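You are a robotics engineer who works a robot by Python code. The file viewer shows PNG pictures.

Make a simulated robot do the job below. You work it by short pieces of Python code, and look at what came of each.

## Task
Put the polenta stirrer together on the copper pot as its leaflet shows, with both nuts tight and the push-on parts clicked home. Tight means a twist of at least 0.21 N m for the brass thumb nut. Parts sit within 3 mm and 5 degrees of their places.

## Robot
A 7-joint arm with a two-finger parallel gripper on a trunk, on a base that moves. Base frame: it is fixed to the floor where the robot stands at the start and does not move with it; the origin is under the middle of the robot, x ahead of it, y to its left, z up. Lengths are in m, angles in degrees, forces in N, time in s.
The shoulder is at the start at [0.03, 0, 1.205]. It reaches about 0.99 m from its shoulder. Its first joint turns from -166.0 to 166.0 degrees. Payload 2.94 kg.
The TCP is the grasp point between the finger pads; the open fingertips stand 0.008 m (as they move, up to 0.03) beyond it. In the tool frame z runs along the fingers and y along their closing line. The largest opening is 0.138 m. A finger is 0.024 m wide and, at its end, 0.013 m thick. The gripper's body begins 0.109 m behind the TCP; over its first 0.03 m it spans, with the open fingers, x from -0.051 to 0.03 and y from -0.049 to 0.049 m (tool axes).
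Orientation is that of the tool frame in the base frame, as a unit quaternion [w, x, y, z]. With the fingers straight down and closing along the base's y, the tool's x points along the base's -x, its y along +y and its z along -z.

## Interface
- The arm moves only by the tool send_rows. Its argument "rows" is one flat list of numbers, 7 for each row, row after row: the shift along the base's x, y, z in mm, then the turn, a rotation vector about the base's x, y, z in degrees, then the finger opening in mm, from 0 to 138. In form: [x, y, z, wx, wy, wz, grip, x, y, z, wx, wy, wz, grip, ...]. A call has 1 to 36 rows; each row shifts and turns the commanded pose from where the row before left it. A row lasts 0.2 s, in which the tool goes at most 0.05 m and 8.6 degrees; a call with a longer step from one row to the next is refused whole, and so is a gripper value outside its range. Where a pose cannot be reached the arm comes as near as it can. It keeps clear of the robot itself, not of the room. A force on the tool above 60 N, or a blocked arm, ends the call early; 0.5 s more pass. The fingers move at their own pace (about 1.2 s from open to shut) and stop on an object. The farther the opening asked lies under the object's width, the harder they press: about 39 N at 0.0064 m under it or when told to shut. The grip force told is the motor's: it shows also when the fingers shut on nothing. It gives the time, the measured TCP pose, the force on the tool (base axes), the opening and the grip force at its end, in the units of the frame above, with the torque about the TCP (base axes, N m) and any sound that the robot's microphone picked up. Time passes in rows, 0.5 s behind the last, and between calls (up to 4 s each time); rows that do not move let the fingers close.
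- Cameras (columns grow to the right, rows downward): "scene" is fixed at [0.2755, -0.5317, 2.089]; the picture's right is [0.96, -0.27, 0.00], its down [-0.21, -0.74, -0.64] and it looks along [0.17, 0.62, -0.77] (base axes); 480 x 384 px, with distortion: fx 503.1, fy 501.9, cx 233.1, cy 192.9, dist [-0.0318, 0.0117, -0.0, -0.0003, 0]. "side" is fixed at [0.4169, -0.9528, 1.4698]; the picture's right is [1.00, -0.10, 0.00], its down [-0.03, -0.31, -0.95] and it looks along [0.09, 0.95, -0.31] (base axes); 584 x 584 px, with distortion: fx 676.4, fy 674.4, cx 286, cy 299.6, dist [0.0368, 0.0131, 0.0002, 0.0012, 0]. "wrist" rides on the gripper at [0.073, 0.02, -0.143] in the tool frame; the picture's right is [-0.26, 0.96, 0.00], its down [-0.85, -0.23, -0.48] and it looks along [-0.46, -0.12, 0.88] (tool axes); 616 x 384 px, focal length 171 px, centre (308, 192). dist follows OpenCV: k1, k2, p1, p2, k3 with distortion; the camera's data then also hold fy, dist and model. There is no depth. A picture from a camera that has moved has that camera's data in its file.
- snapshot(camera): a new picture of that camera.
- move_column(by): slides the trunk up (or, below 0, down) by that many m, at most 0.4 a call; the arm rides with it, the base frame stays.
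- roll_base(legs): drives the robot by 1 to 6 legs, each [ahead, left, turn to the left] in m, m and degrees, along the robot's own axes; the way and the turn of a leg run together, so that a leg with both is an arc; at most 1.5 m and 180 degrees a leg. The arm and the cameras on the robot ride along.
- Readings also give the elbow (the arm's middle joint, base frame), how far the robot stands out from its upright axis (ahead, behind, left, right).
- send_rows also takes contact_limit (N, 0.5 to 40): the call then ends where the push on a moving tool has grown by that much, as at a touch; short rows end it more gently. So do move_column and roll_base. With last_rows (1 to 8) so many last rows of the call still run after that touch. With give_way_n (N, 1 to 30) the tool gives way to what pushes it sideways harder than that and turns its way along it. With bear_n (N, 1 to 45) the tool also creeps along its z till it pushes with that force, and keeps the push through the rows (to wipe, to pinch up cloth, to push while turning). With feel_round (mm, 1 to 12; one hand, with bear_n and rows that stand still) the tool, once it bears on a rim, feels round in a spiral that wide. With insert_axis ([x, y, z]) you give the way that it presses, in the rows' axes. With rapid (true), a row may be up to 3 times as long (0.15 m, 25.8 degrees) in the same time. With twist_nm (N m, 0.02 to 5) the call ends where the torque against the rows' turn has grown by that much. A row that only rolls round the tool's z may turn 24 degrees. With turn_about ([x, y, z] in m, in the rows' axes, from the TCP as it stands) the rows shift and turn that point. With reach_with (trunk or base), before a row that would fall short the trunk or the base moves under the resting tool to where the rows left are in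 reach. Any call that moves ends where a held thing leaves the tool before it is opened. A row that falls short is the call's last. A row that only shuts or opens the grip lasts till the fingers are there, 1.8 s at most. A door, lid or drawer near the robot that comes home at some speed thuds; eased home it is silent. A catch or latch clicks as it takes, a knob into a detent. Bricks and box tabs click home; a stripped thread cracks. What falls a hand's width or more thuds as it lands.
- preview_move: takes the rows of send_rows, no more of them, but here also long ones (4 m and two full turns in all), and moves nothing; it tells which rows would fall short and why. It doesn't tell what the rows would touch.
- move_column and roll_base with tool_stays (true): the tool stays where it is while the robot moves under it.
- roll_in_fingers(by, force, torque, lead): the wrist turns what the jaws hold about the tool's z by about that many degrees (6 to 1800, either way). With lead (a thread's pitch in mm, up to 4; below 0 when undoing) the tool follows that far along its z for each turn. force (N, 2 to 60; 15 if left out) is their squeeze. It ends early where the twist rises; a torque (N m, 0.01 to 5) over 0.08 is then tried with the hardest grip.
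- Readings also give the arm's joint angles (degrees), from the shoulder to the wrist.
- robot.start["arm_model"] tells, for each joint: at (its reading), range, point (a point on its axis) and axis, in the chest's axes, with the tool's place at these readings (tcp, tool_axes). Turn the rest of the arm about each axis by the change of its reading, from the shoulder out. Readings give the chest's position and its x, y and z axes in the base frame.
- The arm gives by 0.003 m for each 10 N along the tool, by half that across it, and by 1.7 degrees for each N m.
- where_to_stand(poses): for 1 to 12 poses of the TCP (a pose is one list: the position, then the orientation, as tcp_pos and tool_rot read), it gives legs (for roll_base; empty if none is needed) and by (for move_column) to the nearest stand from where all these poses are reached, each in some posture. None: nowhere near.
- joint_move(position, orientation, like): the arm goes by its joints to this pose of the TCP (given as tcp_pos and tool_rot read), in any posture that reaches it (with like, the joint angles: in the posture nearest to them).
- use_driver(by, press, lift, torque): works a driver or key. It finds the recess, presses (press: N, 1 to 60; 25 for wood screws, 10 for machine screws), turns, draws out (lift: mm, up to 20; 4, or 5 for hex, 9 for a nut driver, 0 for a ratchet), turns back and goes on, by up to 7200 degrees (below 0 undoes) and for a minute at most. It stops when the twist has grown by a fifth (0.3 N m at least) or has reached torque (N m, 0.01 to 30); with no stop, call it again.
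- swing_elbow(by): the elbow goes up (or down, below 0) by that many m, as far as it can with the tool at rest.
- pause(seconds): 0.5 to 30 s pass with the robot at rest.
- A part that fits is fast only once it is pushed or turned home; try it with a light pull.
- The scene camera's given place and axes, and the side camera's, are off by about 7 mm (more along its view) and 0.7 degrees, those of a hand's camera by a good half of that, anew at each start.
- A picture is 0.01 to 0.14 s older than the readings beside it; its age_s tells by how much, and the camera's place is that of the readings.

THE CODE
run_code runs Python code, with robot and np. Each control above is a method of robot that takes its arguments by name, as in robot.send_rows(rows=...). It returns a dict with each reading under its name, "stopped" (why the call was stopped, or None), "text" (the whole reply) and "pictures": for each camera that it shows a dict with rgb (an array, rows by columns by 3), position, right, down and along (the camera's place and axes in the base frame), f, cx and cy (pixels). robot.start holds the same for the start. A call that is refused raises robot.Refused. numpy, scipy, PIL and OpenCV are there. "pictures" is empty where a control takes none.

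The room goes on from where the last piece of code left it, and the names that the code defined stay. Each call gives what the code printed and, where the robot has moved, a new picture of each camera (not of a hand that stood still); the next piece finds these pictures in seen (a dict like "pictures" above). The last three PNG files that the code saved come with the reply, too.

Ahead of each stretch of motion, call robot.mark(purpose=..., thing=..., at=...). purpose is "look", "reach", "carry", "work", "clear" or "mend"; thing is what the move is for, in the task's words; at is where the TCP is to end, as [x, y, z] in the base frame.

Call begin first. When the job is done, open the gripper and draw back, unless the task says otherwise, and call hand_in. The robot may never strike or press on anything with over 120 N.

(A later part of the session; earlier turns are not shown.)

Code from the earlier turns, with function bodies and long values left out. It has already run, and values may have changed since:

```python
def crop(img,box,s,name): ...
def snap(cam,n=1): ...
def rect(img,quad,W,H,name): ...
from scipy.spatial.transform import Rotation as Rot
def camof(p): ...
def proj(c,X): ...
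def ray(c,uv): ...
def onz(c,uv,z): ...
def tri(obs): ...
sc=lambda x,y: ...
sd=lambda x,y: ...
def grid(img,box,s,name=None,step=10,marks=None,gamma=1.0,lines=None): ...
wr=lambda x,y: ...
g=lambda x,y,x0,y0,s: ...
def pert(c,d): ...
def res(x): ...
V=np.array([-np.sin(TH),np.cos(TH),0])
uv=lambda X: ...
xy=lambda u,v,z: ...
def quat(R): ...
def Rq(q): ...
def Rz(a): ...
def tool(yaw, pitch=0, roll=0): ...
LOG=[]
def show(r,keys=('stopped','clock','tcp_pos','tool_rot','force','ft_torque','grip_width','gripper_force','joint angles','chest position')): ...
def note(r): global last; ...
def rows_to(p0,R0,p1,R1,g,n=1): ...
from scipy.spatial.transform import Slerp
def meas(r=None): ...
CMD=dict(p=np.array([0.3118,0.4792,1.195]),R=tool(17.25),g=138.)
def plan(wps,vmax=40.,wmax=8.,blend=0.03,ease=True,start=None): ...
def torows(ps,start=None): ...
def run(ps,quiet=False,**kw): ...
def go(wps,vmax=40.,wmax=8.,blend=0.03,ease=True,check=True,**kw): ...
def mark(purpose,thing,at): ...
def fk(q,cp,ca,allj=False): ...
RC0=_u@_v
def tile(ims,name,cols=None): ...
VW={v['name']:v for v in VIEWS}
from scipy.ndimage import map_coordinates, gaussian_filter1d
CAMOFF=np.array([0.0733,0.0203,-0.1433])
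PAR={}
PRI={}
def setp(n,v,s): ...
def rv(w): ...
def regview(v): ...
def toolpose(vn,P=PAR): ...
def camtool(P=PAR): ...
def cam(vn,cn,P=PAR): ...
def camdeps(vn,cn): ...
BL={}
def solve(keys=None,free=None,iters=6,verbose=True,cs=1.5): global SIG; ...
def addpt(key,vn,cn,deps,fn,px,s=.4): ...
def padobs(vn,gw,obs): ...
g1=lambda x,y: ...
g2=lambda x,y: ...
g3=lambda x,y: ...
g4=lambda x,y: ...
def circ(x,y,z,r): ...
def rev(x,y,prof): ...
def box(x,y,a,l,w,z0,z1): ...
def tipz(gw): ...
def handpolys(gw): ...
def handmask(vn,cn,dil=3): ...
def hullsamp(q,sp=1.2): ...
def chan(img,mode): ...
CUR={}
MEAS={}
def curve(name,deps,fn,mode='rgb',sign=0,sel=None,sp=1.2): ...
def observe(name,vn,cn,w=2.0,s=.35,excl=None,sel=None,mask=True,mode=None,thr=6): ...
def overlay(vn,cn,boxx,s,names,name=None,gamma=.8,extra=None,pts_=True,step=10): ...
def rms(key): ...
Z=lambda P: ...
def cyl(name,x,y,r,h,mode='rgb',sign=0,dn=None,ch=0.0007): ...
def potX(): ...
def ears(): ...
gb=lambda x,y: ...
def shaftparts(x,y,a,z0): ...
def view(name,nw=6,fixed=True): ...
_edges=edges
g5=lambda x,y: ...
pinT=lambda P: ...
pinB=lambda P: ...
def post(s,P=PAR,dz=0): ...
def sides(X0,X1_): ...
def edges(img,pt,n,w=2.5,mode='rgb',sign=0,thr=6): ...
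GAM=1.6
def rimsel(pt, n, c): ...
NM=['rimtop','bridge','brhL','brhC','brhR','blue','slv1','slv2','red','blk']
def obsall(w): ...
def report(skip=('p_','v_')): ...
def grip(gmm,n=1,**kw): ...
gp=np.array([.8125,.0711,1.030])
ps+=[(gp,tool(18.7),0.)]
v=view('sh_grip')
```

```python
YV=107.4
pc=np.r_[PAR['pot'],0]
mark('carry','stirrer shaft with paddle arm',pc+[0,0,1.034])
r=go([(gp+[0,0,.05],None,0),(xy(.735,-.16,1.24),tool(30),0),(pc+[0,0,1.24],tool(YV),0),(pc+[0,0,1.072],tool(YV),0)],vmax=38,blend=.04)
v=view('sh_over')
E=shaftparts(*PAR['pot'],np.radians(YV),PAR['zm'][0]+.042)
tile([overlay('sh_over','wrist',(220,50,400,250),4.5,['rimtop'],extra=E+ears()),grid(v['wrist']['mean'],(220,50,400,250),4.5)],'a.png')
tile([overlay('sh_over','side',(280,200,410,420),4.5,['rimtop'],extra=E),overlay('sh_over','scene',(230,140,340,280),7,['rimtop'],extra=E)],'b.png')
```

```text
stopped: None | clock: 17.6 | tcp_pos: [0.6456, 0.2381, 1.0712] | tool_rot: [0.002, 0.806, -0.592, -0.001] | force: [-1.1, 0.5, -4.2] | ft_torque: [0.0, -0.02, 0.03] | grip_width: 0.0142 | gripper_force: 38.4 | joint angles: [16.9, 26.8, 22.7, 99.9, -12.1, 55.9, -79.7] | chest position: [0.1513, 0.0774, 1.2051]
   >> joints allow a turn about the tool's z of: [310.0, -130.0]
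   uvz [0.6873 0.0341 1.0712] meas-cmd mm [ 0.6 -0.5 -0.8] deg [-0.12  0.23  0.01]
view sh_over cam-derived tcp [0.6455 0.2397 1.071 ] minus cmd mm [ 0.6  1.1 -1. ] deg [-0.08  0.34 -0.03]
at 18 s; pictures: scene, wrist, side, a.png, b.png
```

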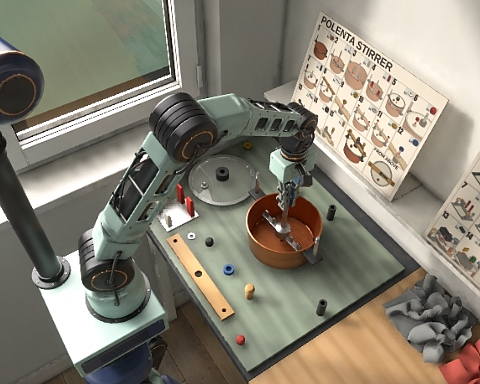

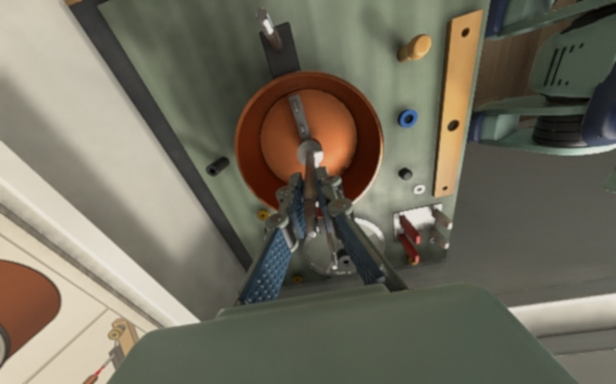

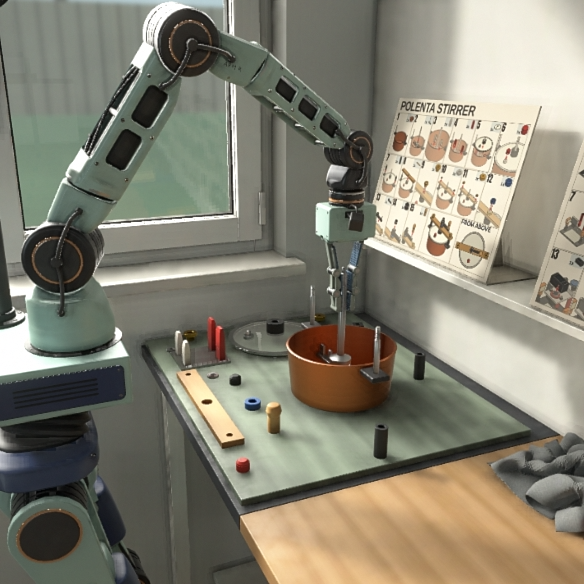

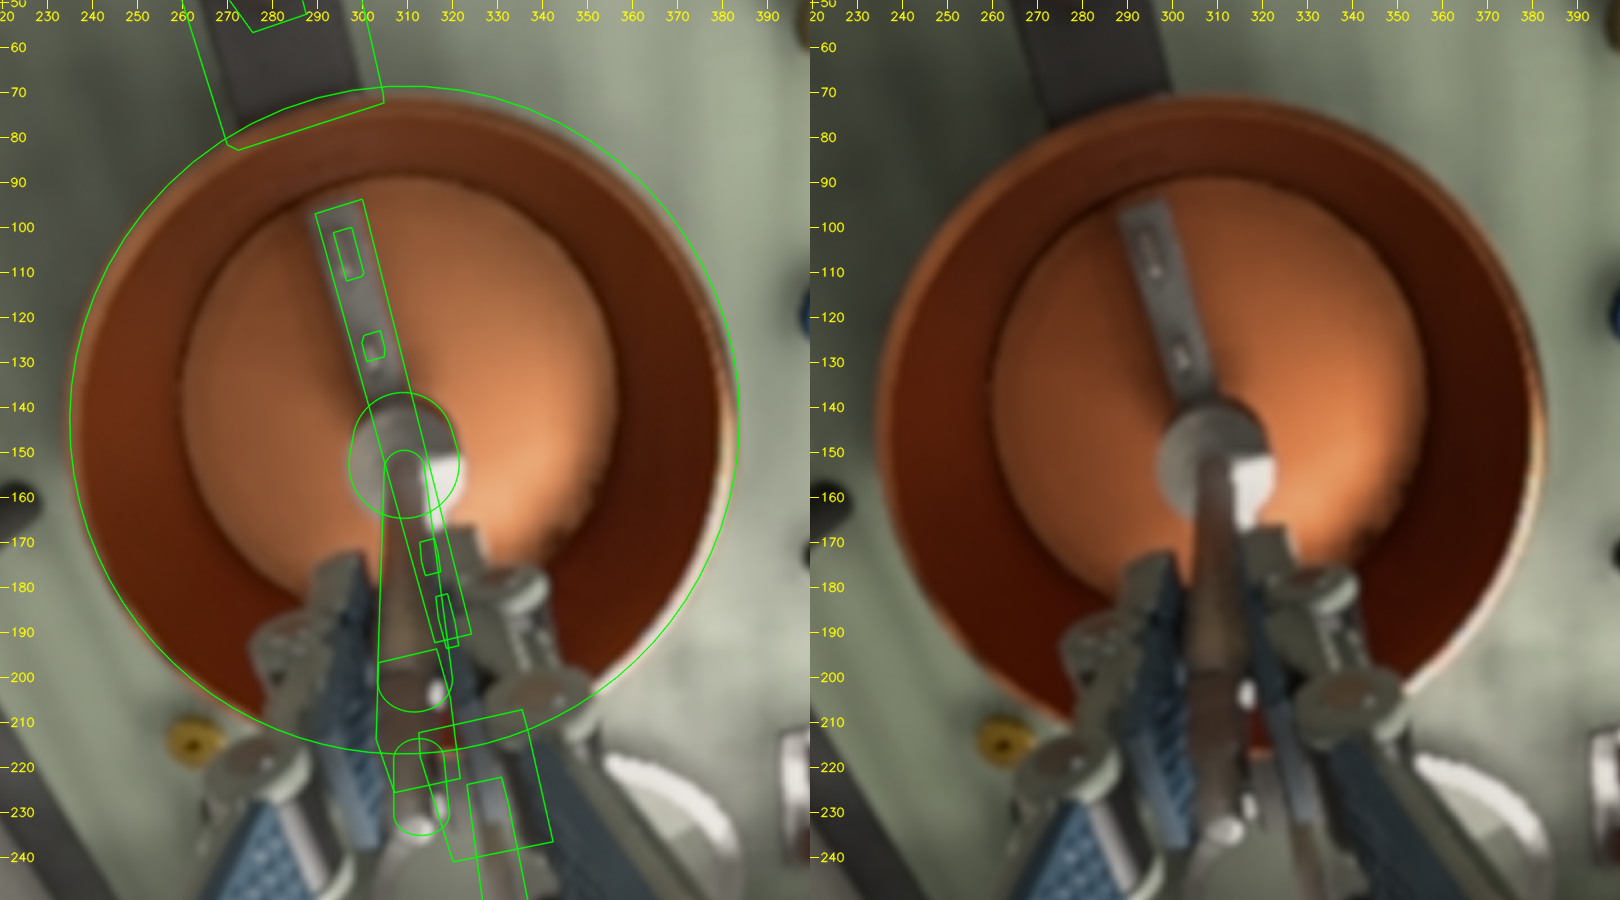

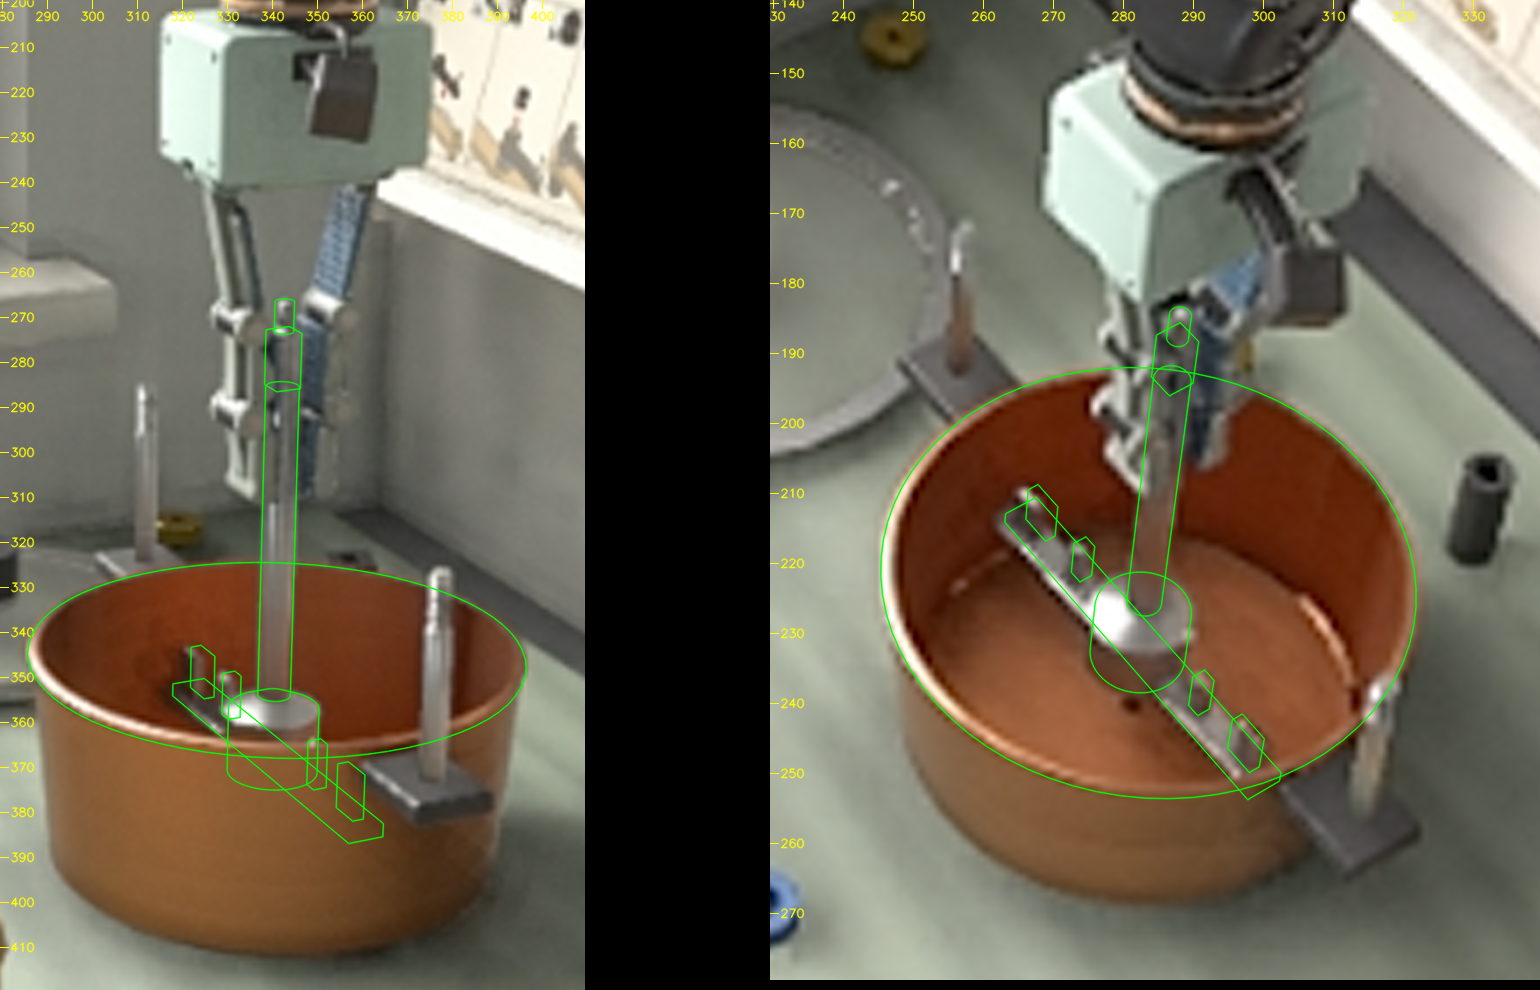

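```python
def obsview(vn,names,w,**kw):
    for k in names:
        ex_=ears() if k=='rimtop' else ([potX()] if k=='slv1' else None)
        observe(k,vn,'wrist',w,excl=ex_,s=.5 if k in('rimtop','blue') else .35,**kw)
for w in (3,2,1.3):
    obsview('sh_over',NM,w); obsview('sh_grip',['rimtop','slv1','slv2'],w); solve(iters=4)
report(('p_',))
for k in MEAS: 
    if k[2] in('sh_over','sh_grip') or k[1]=='rimtop': print(k[1:],rms(k),end='; ')
overlay('sh_over','wrist',(190,0,500,280),5,NM,'a.png');
```

```text
solve: n 188 res 3509 mean cost 0.154 iters 4
solve: n 188 res 3577 mean cost 0.123 iters 4
solve: n 188 res 3577 mean cost 0.121 iters 4
he [ 0.0008 -0.0035  0.0029  0.0006 -0.0031  0.0038] [0.0006 0.0005 0.0006 0.0003 0.0002 0.0007]
scene [ 0.0013  0.0004 -0.0006  0.0072  0.0032  0.0059] [0.0014 0.0012 0.0008 0.0018 0.0017 0.0016]
side [ 0.0076 -0.0044 -0.0011  0.0025 -0.0023  0.0004] [0.0006 0.0008 0.0005 0.001  0.0009 0.001 ]
wf [-0.0017] [0.001]
v_start [-0.0004 -0.0001 -0.     -0.0001 -0.0002  0.0002] [0.0006 0.0005 0.0005 0.0003 0.0003 0.0003]
v_stand [ 0.0002 -0.0008  0.0007  0.0002  0.0002  0.0001] [0.0005 0.0005 0.0005 0.0003 0.0003 0.0003]
v_way1 [ 0.0007  0.0002  0.0003  0.0001  0.0001 -0.0001] [0.0005 0.0005 0.0004 0.0002 0.0002 0.0002]
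v_way2 [ 0.0005 -0.0007  0.0007  0.0002  0.0005  0.0007] [0.0005 0.0005 0.0004 0.0002 0.0002 0.0002]
padw [0.0121] [0.0001]
padg [0.0002] [0.0002]
tip138 [0.0079] [0.0005]
tip100 [0.0215] [0.0007]
tip69 [0.0283] [0.0007]
zm [0.871] [0.0006]
pot [0.6452 0.2394] [0.0002 0.0002]
potd [0.1064 0.0999 0.097 ] [0.0001 0.0002 0.02  ]
br [0.3853 0.1925 1.8718] [0.0003 0.0002 0.0007]
brd [0.3035 0.0386 0.0129 0.1319 0.0099 0.0052] [0.0004 0.0002 0.0001 0.0001 0.0001 0.0001]
blue [0.4699 0.1847] [0.0003 0.0002]
blued [0.0146 0.0148] [0.0001 0.0004]
slv1 [0.8161 0.2803] [0.0003 0.0003]
slvd [0.0105 0.0541] [0.     0.0002]
slv2 [ 0.6688 -0.0048] [0.0003 0.0003]
red [ 0.4437 -0.0227] [0.0003 0.0003]
redd [0.0111 0.017 ] [0.0001 0.0002]
blk [0.4403 0.2904] [0.0002 0.0002]
blkd [0.0117 0.0181] [0.0001 0.0003]
sh [0.813  0.0713 0.3473] [0.0003 0.0003 0.03  ]
v_sh_pre [ 0.0001  0.0002 -0.0002 -0.0001  0.0004 -0.0003] [0.0006 0.0006 0.0005 0.0002 0.0002 0.0002]
tip40 [0.0302] [0.0007]
pinh [0.0037 0.0305] [0.002 0.001]
pota [1.8747] [0.0028]
posth [0.1808] [0.0005]
shd [0.0213 0.0307 0.0066 0.1621 0.0181] [0.0001 0.0006 0.0001 0.0016 0.0048]
brc [0.0003] [0.0002]
v_sh_grip [-0.0008 -0.0001  0.0003  0.     -0.0003 -0.0006] [0.0006 0.0006 0.0005 0.0002 0.0002 0.0002]
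v_sh_over [-0.0018  0.0006 -0.001  -0.0003 -0.0007 -0.0001] [0.0005 0.0006 0.0004 0.0002 0.0002 0.0002]
('pad', 'way1', 'side', 1, 1) [ 1.8784 -0.0659]
('pad', 'sh_pre', 'wrist', 1, -1) [-1.9058  0.1254]
('rimtop', 'start', 'wrist') (39, 0.28, 0.16); ('rimtop', 'stand', 'wrist') (12, 0.3, 0.24); ('rimtop', 'way1', 'wrist') (26, 0.23, 0.14); ('rimtop', 'way2', 'wrist') (129, 0.28, -0.07); ('rimtop', 'sh_pre', 'wrist') (80, 0.18, -0.11); ('rimtop', 'start', 'side') (42, 0.51, -0.13); ('rimtop', 'start', 'scene') (47, 0.28, 0.03); ('rimtop', 'sh_over', 'wrist') (156, 0.25, -0.09); ('bridge', 'sh_over', 'wrist') (204, 0.2, -0.1); ('brhL', 'sh_over', 'wrist') (12, 0.17, 0.17); ('brhC', 'sh_over', 'wrist') (30, 0.08, -0.02); ('brhR', 'sh_over', 'wrist') (22, 0.12, -0.07); ('blue', 'sh_over', 'wrist') (51, 0.12, 0.03); ('slv1', 'sh_over', 'wrist') (54, 0.07, 0.01); ('blk', 'sh_over', 'wrist') (34, 0.21, 0.05); ('rimtop', 'sh_grip', 'wrist') (91, 0.14, -0.07); ('slv1', 'sh_grip', 'wrist') (72, 0.07, 0.0); ('slv2', 'sh_grip', 'wrist') (80, 0.12, -0.1);
at 18 s; pictures: a.png
```

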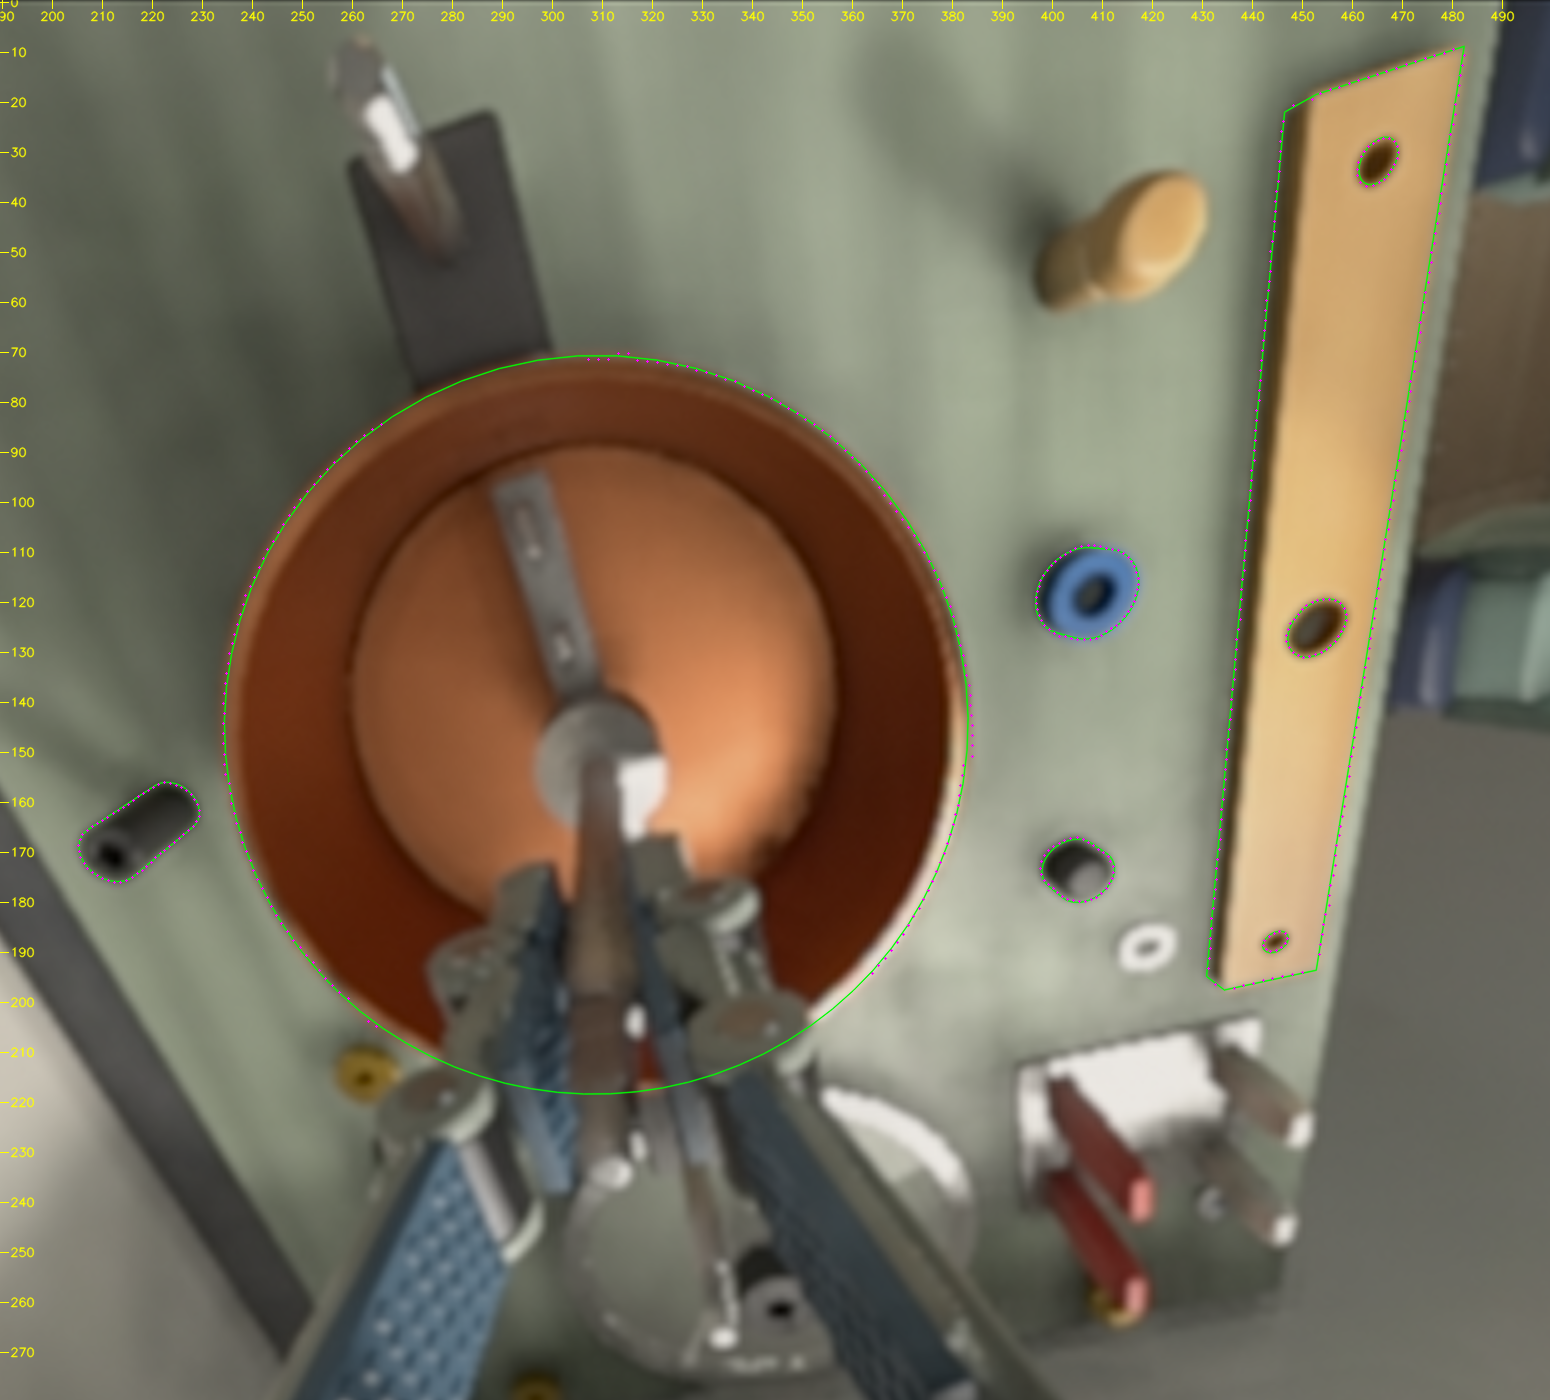

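```python
for k in PAR:
    if k.startswith('v_'): PRI[k]=(np.zeros(6),np.array([.001]*3+[.0005]*3))
def regview(v):
    c=camof(v['wrist']); v['R0']=c['R'].T@RC0; v['p0']=c['t']-v['R0']@CAMOFF; VW[v['name']]=v
    setp('v_'+v['name'],np.zeros(6),[.001]*3+[.0005]*3)
solve(iters=3)
def drop(*names):
    for k in [k for k in BL if k[0]=='cv' and k[1] in names]: BL.pop(k); MEAS.pop(k,None)
dz=toolpose('sh_grip')[0][2]-PAR['zm'][0]; print('tcp above foot',dz)
setp('shh',[*PAR['pot'],toolpose('sh_over')[0][2]-dz,np.radians(YV)],[.01,.01,.0005,.2])
curve('hubtop2',['shh','shd'],lambda P:circ(*P['shh'][:2],P['shh'][2]+P['shd'][1],P['shd'][0]),'rgb')
curve('rod2',['shh','shd'],lambda P:rev(*P['shh'][:2],[(P['shd'][2],P['shh'][2]+.04),(P['shd'][2],P['shh'][2]+.085)]),'rgb',sp=1.)
setp('armd',[.166,.016],.003)
curve('arm2',['shh','armd'],lambda P:box(*P['shh'][[0,1,3]],*P['armd'],P['shh'][2]+.002,P['shh'][2]+.009),'rgb')
for cams in (['wrist'],['side','scene'],['wrist','side','scene']):
    drop('hubtop2','rod2','arm2')
    for w in (2,1.2):
        S_=np.r_[PAR['shh'][:2],0]
        if 'wrist' in cams:
            observe('hubtop2','sh_over','wrist',w,sel=lambda pt,n,c:n[:,1]>-.55,excl=[CUR['rod2']['fn'](PAR)],mask=False); observe('arm2','sh_over','wrist',w,sel=lambda pt,n,c:pt[:,1]<134)
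        if 'side' in cams:
            observe('rod2','sh_over','side',w,sel=sides(S_+[0,0,.9],S_+[0,0,1.]),mask=False); observe('rod2','sh_over','scene',w,sel=sides(S_+[0,0,.9],S_+[0,0,1.]),mask=False); observe('hubtop2','sh_over','scene',w,mask=False,excl=[CUR['rod2']['fn'](PAR)])
        solve(free=['shh','armd'],verbose=False)
    print(cams,PAR['shh'],'hub-pin mm',(PAR['shh'][:2]-PAR['pot'])*1e3,np.degrees(PAR['shh'][3]),PAR['armd'],SIG['shh'])
print(toolpose('sh_over')[0],PAR['pot'],np.degrees(PAR['pota']))
tile([overlay('sh_over','wrist',(275,85,345,185),9,['hubtop2','arm2']),overlay('sh_over','side',(315,305,365,375),12,['hubtop2','rod2']),overlay('sh_over','scene',(260,200,310,260),12,['hubtop2','rod2','arm2'])],'a.png')
```

```text
solve: n 188 res 3577 mean cost 0.116 iters 3
tcp above foot 0.15819371064436194
['wrist'] [0.6444 0.2396 0.9124 1.8768] hub-pin mm [-0.7886  0.248 ] 107.5332841003405 [0.1714 0.0155] [0.0001 0.0003 0.0005 0.0175]
['side', 'scene'] [0.6442 0.239  0.9125 1.8745] hub-pin mm [-0.9166 -0.4176] 107.4 [0.1714 0.0155] [0.0002 0.0004 0.0005 0.2   ]
['wrist', 'side', 'scene'] [0.6443 0.2394 0.9122 1.8766] hub-pin mm [-0.8042  0.0095] 107.52380778590539 [0.1711 0.0155] [0.0001 0.0002 0.0004 0.0175]
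[0.6452 0.2386 1.0707] [0.6452 0.2394] [107.4065]
at 18 s; pictures: a.png
```

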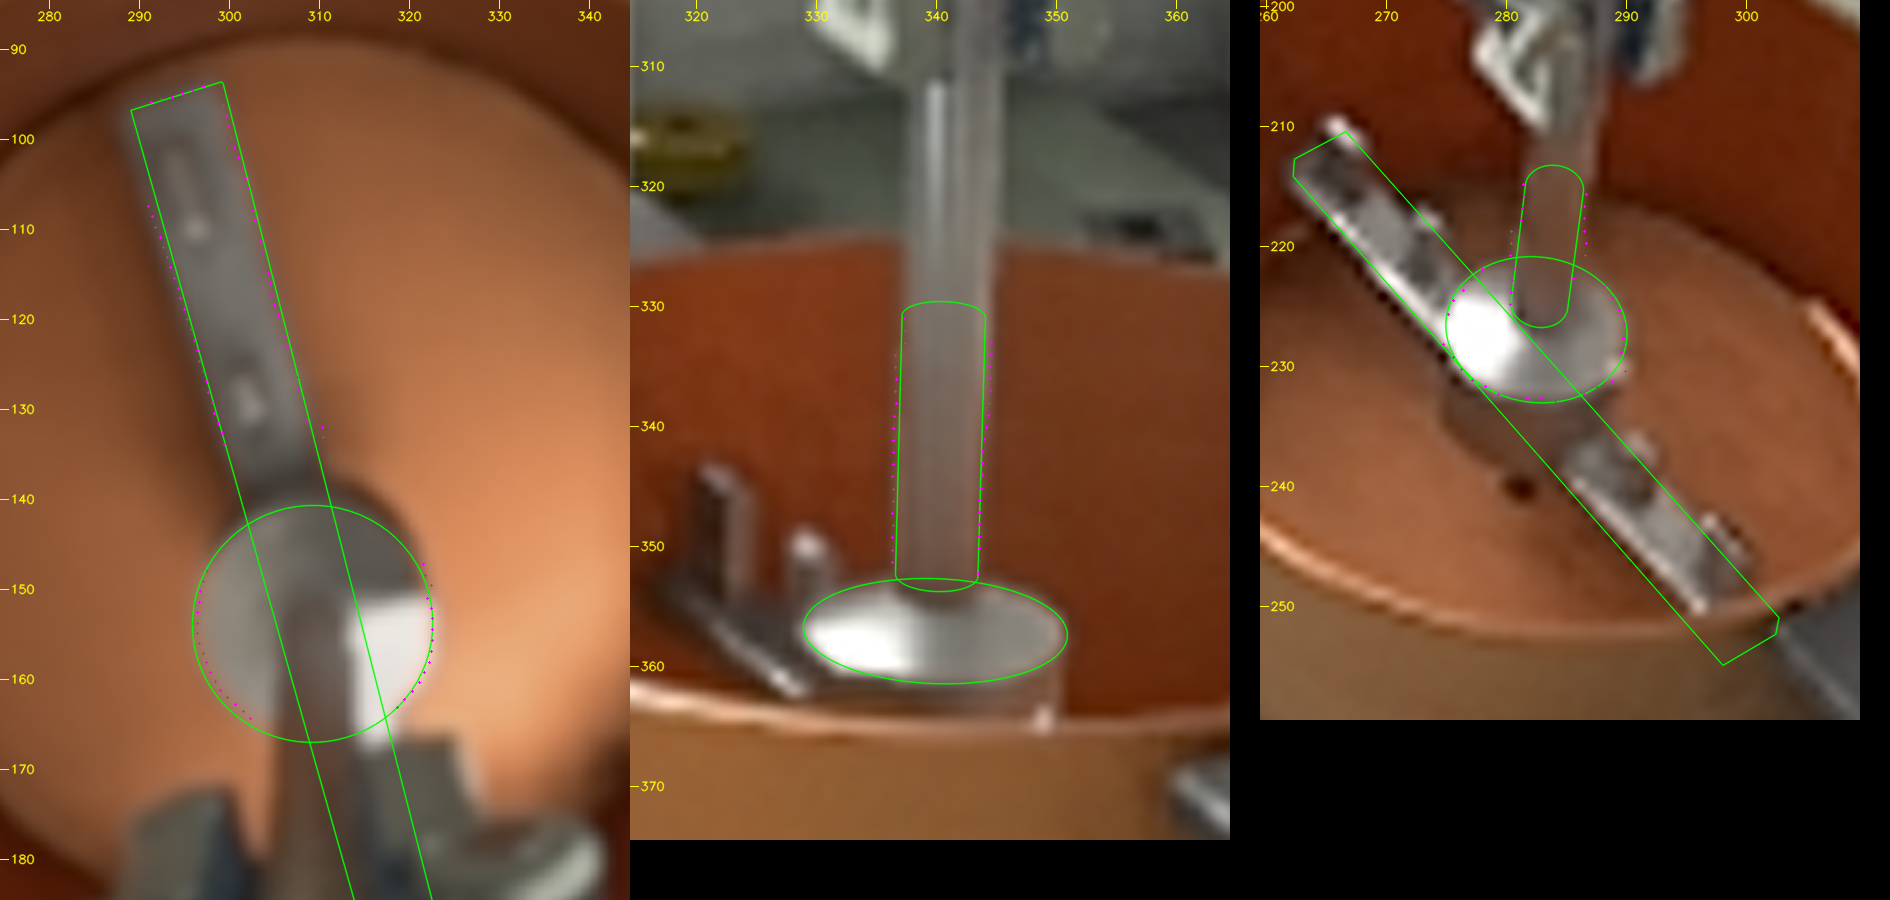

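```python
def zrows(xy_,R,zs,g_,p0=None,R0=None,nblend=2):
    p0=CMD['p'] if p0 is None else p0; R0=CMD['R'] if R0 is None else R0; out=[]
    sl=Slerp([0,1],Rot.from_matrix(np.array([R0,R])))
    for i,z in enumerate(zs):
        t=min(1,(i+1)/nblend); out.append((np.r_[p0[:2]+(np.array(xy_)[:2]-p0[:2])*t,z],sl(t).as_matrix(),float(g_)))
    return out
def zs(z0,*segs):
    o=[];z=z0
    for z1,st in segs:
        n=max(1,int(np.ceil(abs(z1-z)/st-1e-6))); o+=list(np.linspace(z,z1,n+1)[1:]); z=z1
    return o
def Rw(wx,wy,wz=0): return Rot.from_rotvec(np.radians([wx,wy,wz])).as_matrix()
ps=zrows(CMD['p'][:2]+[.0002,0.0002],Rw(.05,-.25)@tool(YV),zs(1.072,(1.063,.0045),(1.055,.002),(1.039,.004),(1.029,.0015)),0)
r=run(ps,contact_limit=6)
v=view('sh_in')
```

```text
stopped: stopped in row 16: the force on the tool changed by as much as was asked; the commanded pose now lies on the row's line, as far along as the tool got | clock: 21.3 | tcp_pos: [0.6448, 0.2374, 1.0348] | tool_rot: [0.0, 0.805, -0.593, 0.003] | force: [1.1, -0.6, -2.4] | ft_torque: [-0.01, -0.05, 0.02] | grip_width: 0.0142 | gripper_force: 38.3 | joint angles: [15.9, 29.5, 21.6, 102.4, -14.0, 50.4, -78.0] | chest position: [0.151, 0.0773, 1.2051]
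   >> joints allow a turn about the tool's z of: [310.0, -130.0] / stopped in row 16: the force on the tool changed by as much as was asked; the commanded pose now lies on the row's line, as far along as the tool got
   uvz [0.6863 0.0337 1.0348] meas-cmd mm [-0.4 -1.4  5.8] deg [-0.25 -0.03 -0.15]
   !! commanded pose reset to measured
view sh_in cam-derived tcp [0.6457 0.2395 1.0352] minus cmd mm [0.9 2.1 0.4] deg [-0.06 -0.04  0.06]
at 21 s; pictures: scene, wrist, side
```

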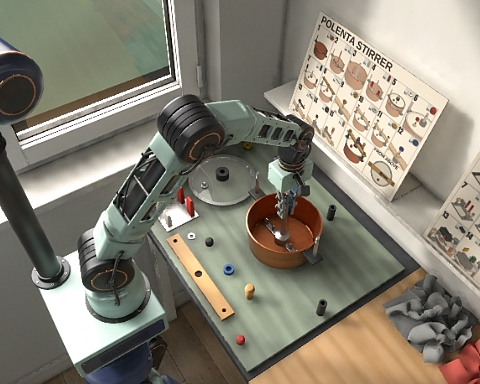

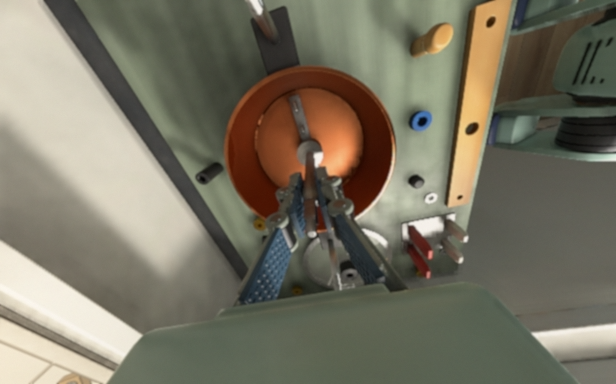

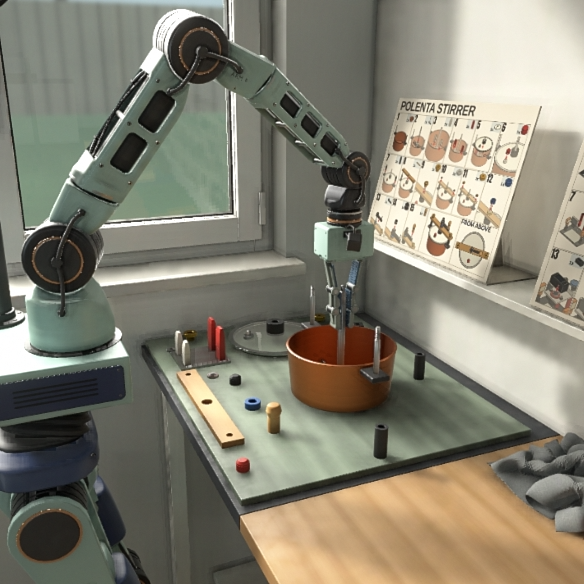

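```python
def campose():
    c=camof(robot.snapshot(camera='wrist')['pictures']['wrist']); R0=c['R'].T@RC0; return c['t']-R0@CAMOFF,R0
def run(ps,quiet=False,**kw):
    r=None
    for i in range(0,len(ps),36):
        ch=ps[i:i+36]; st=dict(CMD)
        r=note(robot.send_rows(rows=torows(ch),**kw))
        CMD.update(p=ch[-1][0].copy(),R=ch[-1][1].copy(),g=ch[-1][2])
        p,R=campose(); special=any(k in kw for k in('bear_n','give_way_n'))
        if r['stopped'] or special:
            pl=[(st['p'],st['R'],st['g'])]+list(ch); best=None
            for a,b in zip(pl[:-1],pl[1:]):
                d=b[0]-a[0]; t=np.clip((p-a[0])@d/max(d@d,1e-12),0,1); q=a[0]+t*d; e=np.linalg.norm(q-p)
                if best is None or e<best[0]: best=(e,q,Slerp([0,1],Rot.from_matrix(np.array([a[1],b[1]])))(t).as_matrix(),b[2])
            if special or best[0]>.004: CMD.update(p=p,R=best[2],g=best[3])
            else: CMD.update(p=best[1],R=best[2],g=best[3])
        e=(p-CMD['p'])*1000; ew=np.degrees(Rot.from_matrix(R@CMD['R'].T).as_rotvec())
        LOG[-1]['cmd']=dict(CMD); LOG[-1]['camp']=(p,R)
        if not quiet:
            show(r,('stopped','clock','force','ft_torque','grip_width','gripper_force','joint angles')); print('   tcp',p,'uvz',uv(p),'meas-cmd mm',np.round(e,1),'deg',np.round(ew,2))
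        if r['stopped']: break
    return r
CMD.update(p=np.array([.6452,.2388,1.035]),R=Rw(.05,-.25)@tool(YV),g=0.)
for w in (2,1.3): obsview('sh_in',NM,w); solve(iters=3)
print(PAR['v_sh_in'],PAR['he'],PAR['pot'])
tile([grid(VW['start']['side']['mean'],(160,305,240,375),9,step=5,gamma=.8),grid(VW['start']['scene']['mean'],(140,175,205,235),11,step=5,gamma=.8)],'a.png')
tile([grid(VW['sh_in']['wrist']['mean'],(395,205,475,285),9,step=5,gamma=.7),grid(VW['way1']['wrist']['mean'],(290,65,375,155),8,step=5,gamma=.8)],'b.png')
```

```text
solve: n 200 res 4365 mean cost 0.116 iters 3
solve: n 200 res 4378 mean cost 0.113 iters 3
[ 0.      0.0005 -0.0003 -0.0007 -0.0005 -0.0001] [ 0.0016 -0.0041  0.002   0.0007 -0.0033  0.004 ] [0.6453 0.2396]
at 21 s; pictures: a.png, b.png
```

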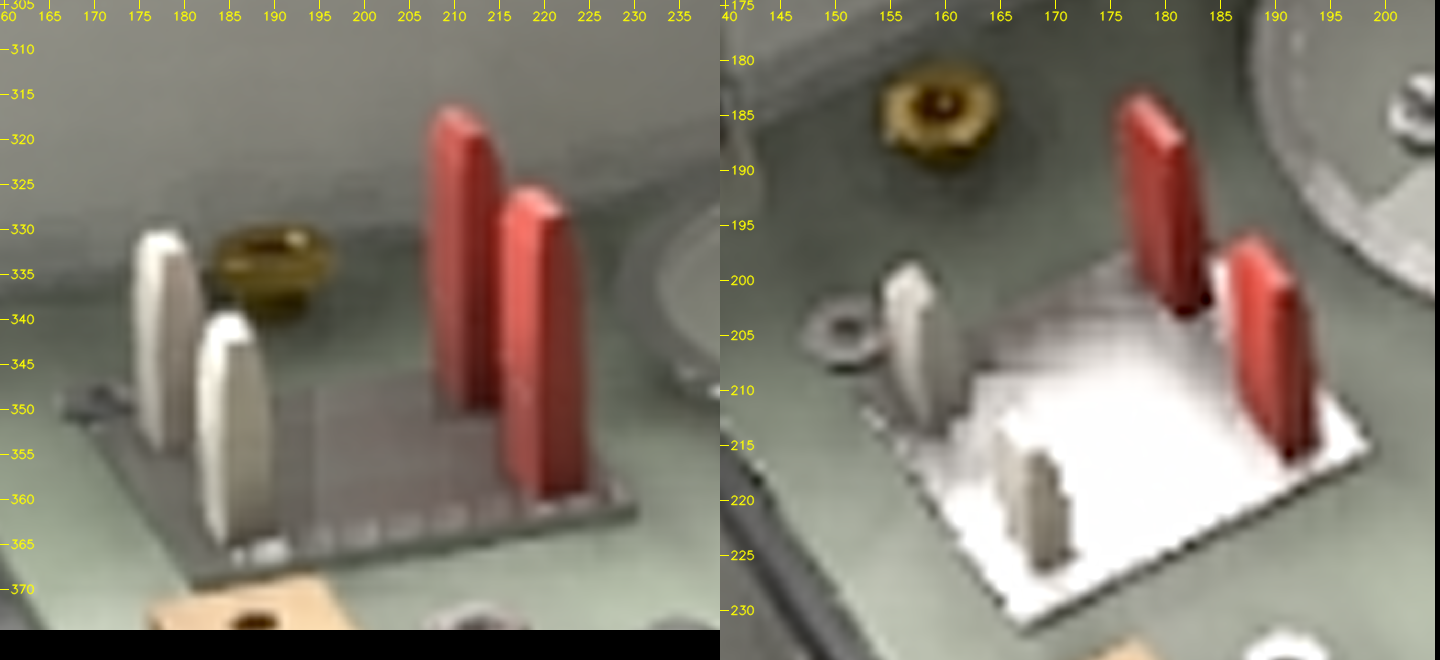

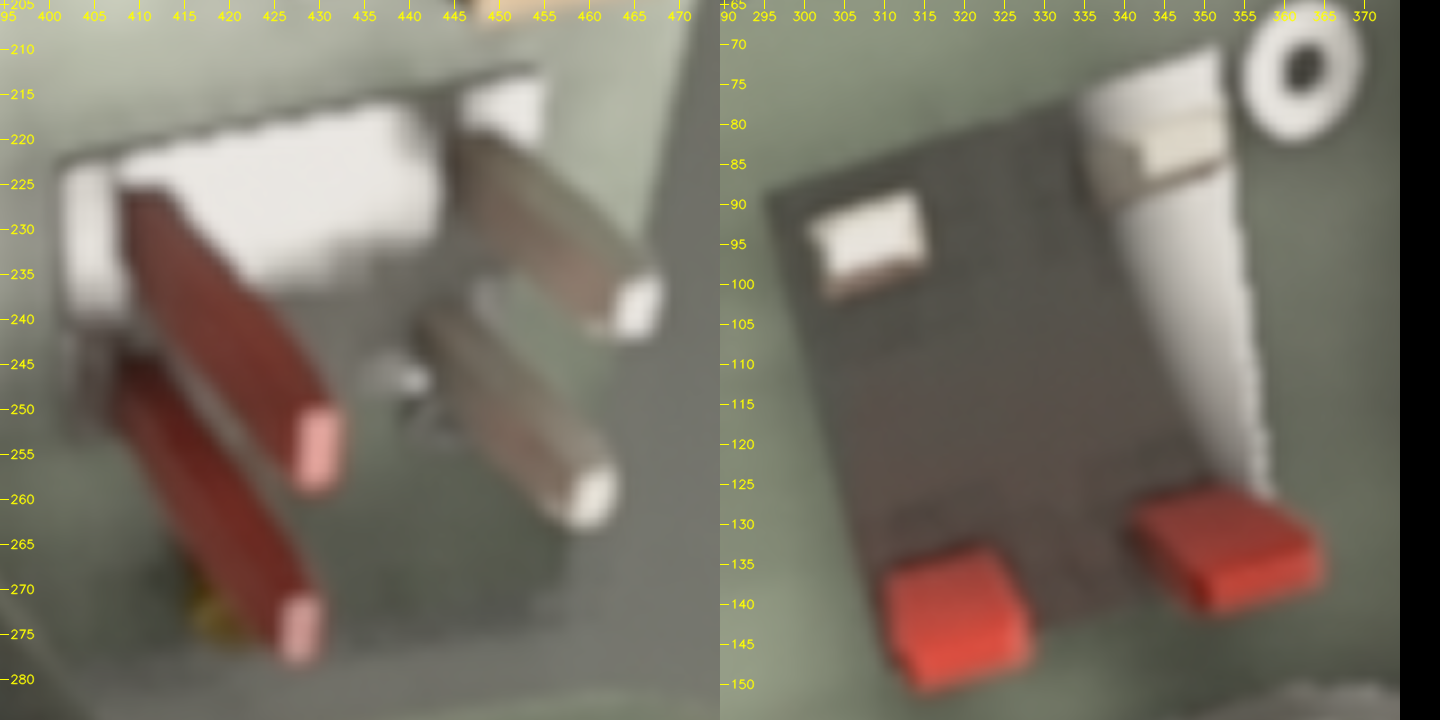

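```python
def blade(x,y,a,z0,d):
    w,t0,t1,t2,h1,h2,H=d
    return np.vstack([box(x,y,a,w,t0,z0,z0),box(x,y,a,w,t1,z0+h1,z0+h2),box(x,y,a,w,t2,z0+H,z0+H)])
setp('wd',[.022,.009,.012,.006,.015,.035,.052],[.003,.002,.002,.002,.004,.005,.005]); setp('rd',[.026,.011,.012,.006,.015,.055,.072],[.003,.002,.002,.002,.002,.005,.005]); setp('plate',[.004],.002)
for k,(u_,v_),d in (('w1',(.439,.329),'wd'),('w2',(.439,.265),'wd'),('r1',(.516,.329),'rd'),('r2',(.516,.267),'rd')):
    setp(k,[*xy(u_,v_,0)[:2],np.radians(YV)],[.01,.01,.05])
    curve(k,[k,d,'zm','plate'],lambda P,k=k,d=d:blade(*P[k],Z(P)+P['plate'][0],P[d]),'rgb',sp=1.)
BN=['w1','w2','r1','r2']
def bl_over():
    tile([overlay('start','side',(160,305,240,375),9,BN),overlay('start','scene',(140,175,205,235),11,BN)],'a.png')
    tile([overlay('sh_in','wrist',(395,205,475,285),9,BN),overlay('way1','wrist',(290,65,375,155),8,BN)],'b.png')
def bl_obs(w):
    X=lambda k:CUR[k]['fn'](PAR)
    for k in BN:
        front={'w1':[X('w2')],'r1':[X('r2')]}.get(k)
        observe(k,'start','side',w,excl=front); 
        if k[0]=='r': observe(k,'start','scene',w,excl=front); observe(k,'sh_in','wrist',w,excl=front); observe(k,'sh_over','wrist',w,excl=front)
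        for vn in('way1','stand','start'):
            if not(k=='w1' and vn=='way1'): observe(k,vn,'wrist',w)
    observe('w1','start','scene',w); 
    for k in('w1','w2'): observe(k,'sh_in','wrist',w,sel=lambda pt,n,c:n@np.array([.7,.7])>.3)
for w in (2.5,1.5,1.2):
    bl_obs(w); solve(free=BN+['wd','rd','plate'])
for k in BN: print(k,PAR[k][:2],uv(np.r_[PAR[k][:2],0]),np.degrees(PAR[k][2]),SIG[k])
print(PAR['wd'],PAR['rd'],PAR['plate'],PAR['zm'])
bl_over()
```

```text
solve: n 27 res 769 mean cost 0.41 iters 6
solve: n 27 res 748 mean cost 0.22 iters 6
solve: n 27 res 743 mean cost 0.251 iters 6
w1 [0.3215 0.4429] [0.4393 0.3265 0.    ] 108.46122745663602 [0.0001 0.0002 0.0151]
w2 [0.3393 0.3857] [0.4391 0.2666 0.    ] 107.04999059105046 [0.0001 0.0001 0.0134]
r1 [0.3943 0.4653] [0.5154 0.3261 0.    ] 109.01247061585748 [0.0001 0.0002 0.0122]
r2 [0.4122 0.4081] [0.5154 0.2662 0.    ] 109.30857449425912 [0.0001 0.0001 0.0086]
[0.0181 0.0128 0.012  0.0082 0.015  0.0359 0.0509] [0.0252 0.0117 0.012  0.0072 0.0147 0.0541 0.0711] [0.007] [0.8711]
at 21 s; pictures: a.png, b.png
```

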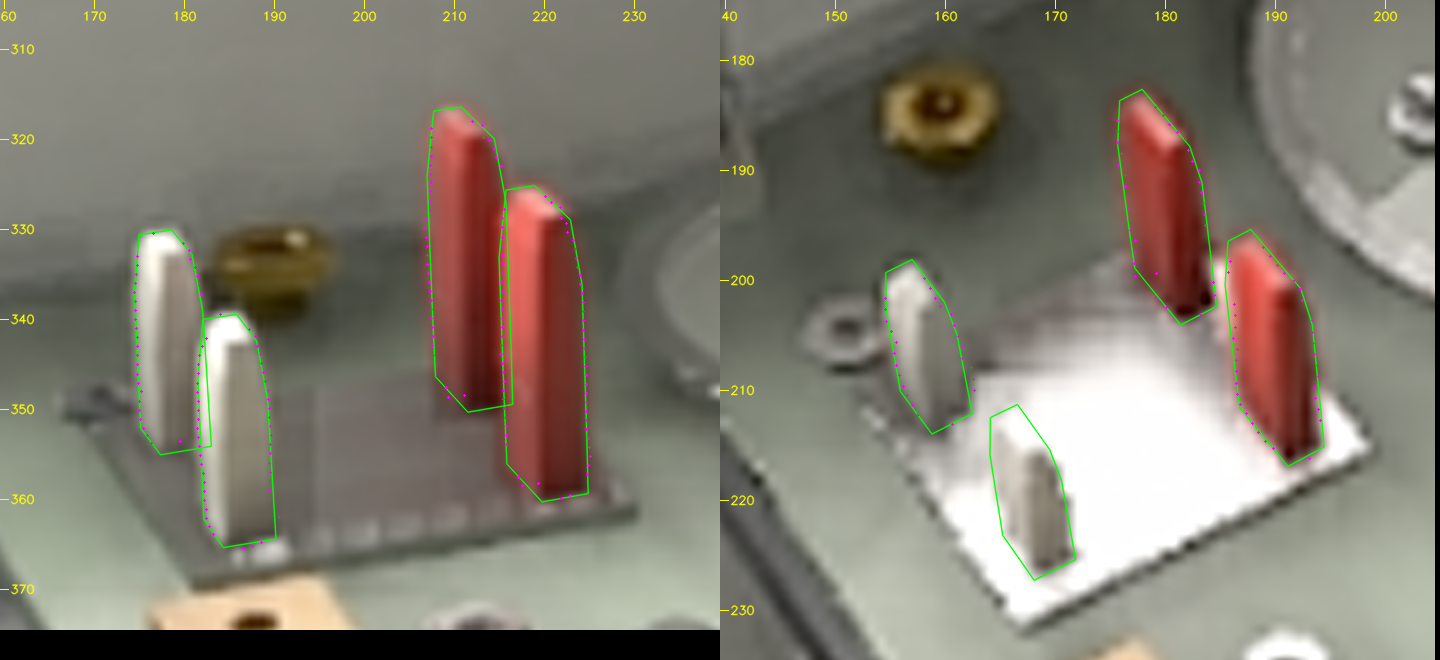

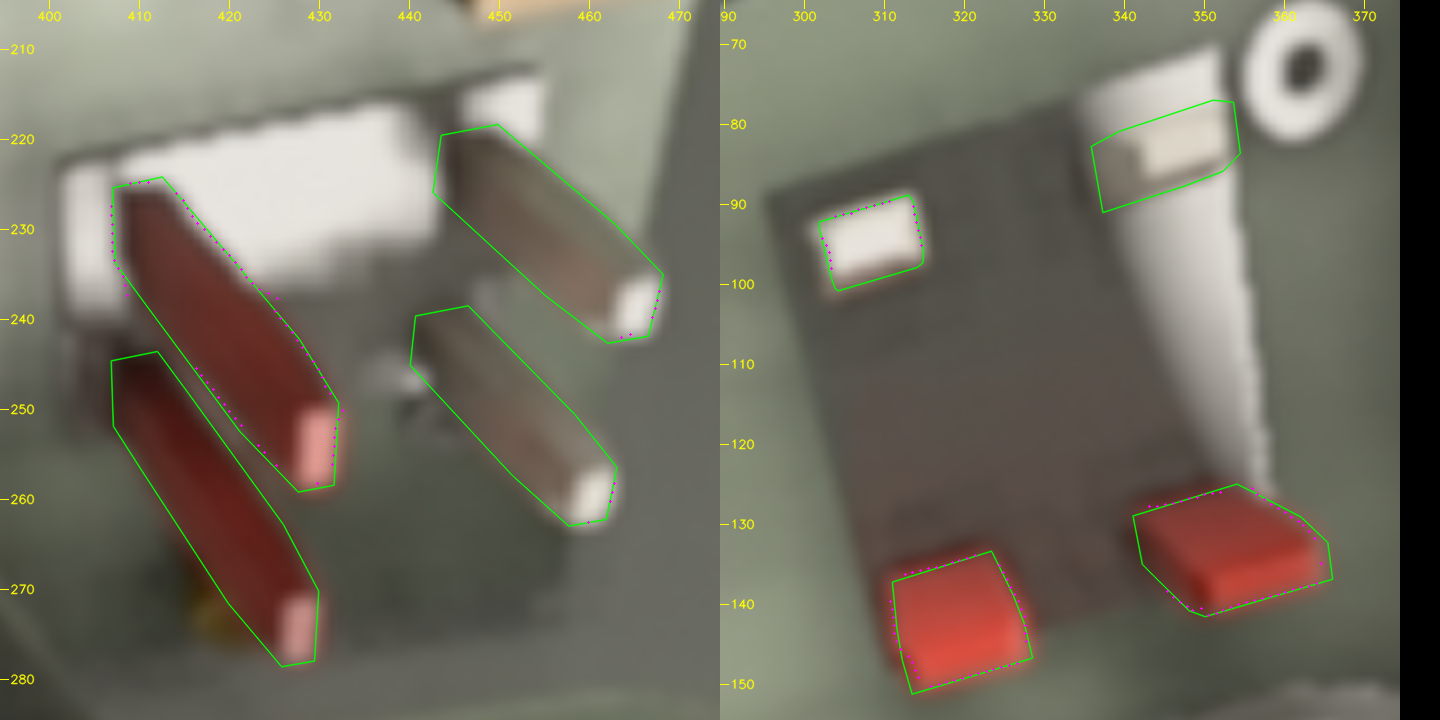

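```python
def tcp_for(C,R,off): return np.array(C,float)-R@np.array(off,float)
zw=PAR['zm'][0]+PAR['plate'][0]+PAR['wd'][6]; zr=PAR['zm'][0]+PAR['plate'][0]+PAR['rd'][6]; print(zw,zr)
Rg=tool(YV,11); gp=tcp_for(np.r_[PAR['w1'][:2],zw-.013],Rg,[-.001,0,.02]); print(gp,uv(gp),Rg)
p=CMD['p'].copy()
mark('clear','stirrer shaft with paddle arm',p+V*.035+[0,0,.06])
r=grip(34)
mark('reach','white blade',gp)
r=go([(p+V*.035+[0,0,.06],tool(YV),34),(gp+[0,0,.10],Rg,30),(gp+[0,0,.034],Rg,28)],blend=.04)
v=view('w1_pre')
tile([overlay('w1_pre','wrist',(255,100,365,240),7,BN),grid(v['wrist']['mean'],(255,100,365,240),7)],'a.png')
tile([grid(v['scene']['mean'],(240,170,330,275),8),grid(v['side']['mean'],(285,280,400,400),7)],'b.png')
```

```text
0.9289776818409423 0.949178802213525
[0.323  0.4383 0.9354] [0.4393 0.3217 0.9354] [[ 0.2935 -0.9542 -0.0571]
 [-0.9367 -0.299   0.1821]
 [-0.1908  0.     -0.9816]]
stopped: None | clock: 22.7 | force: [-1.1, 0.4, 0.0] | ft_torque: [0.02, -0.01, 0.02] | grip_width: 0.034 | gripper_force: 0.0 | joint angles: [15.8, 29.5, 21.6, 102.5, -14.0, 50.4, -77.9]
   >> mean force: [0.08, -0.06, -0.44] / joints allow a turn about the tool's z of: [310.0, -130.0]
   tcp [0.6453 0.24   1.0362] uvz [0.6876 0.036  1.0362] meas-cmd mm [0.1 1.2 1.2] deg [-0.3  -0.07 -0.06]
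stopped: None | clock: 26.0 | force: [0.4, 0.0, -0.2] | ft_torque: [-0.01, 0.02, 0.01] | grip_width: 0.0294 | gripper_force: 0.1 | joint angles: [-17.8, 22.4, 30.1, 133.8, -9.7, 19.0, -35.9]
   >> joints allow a turn about the tool's z of: [280.0, -190.0]
   tcp [0.3226 0.4397 0.9687] uvz [0.4394 0.3232 0.9687] meas-cmd mm [-0.4  1.4 -0.7] deg [ 0.01  0.08 -0.07]
view w1_pre cam-derived tcp [0.3226 0.4397 0.9687] minus cmd mm [-0.4  1.4 -0.7] deg [ 0.01  0.08 -0.07]
at 26 s; pictures: scene, wrist, side, a.png, b.png
```

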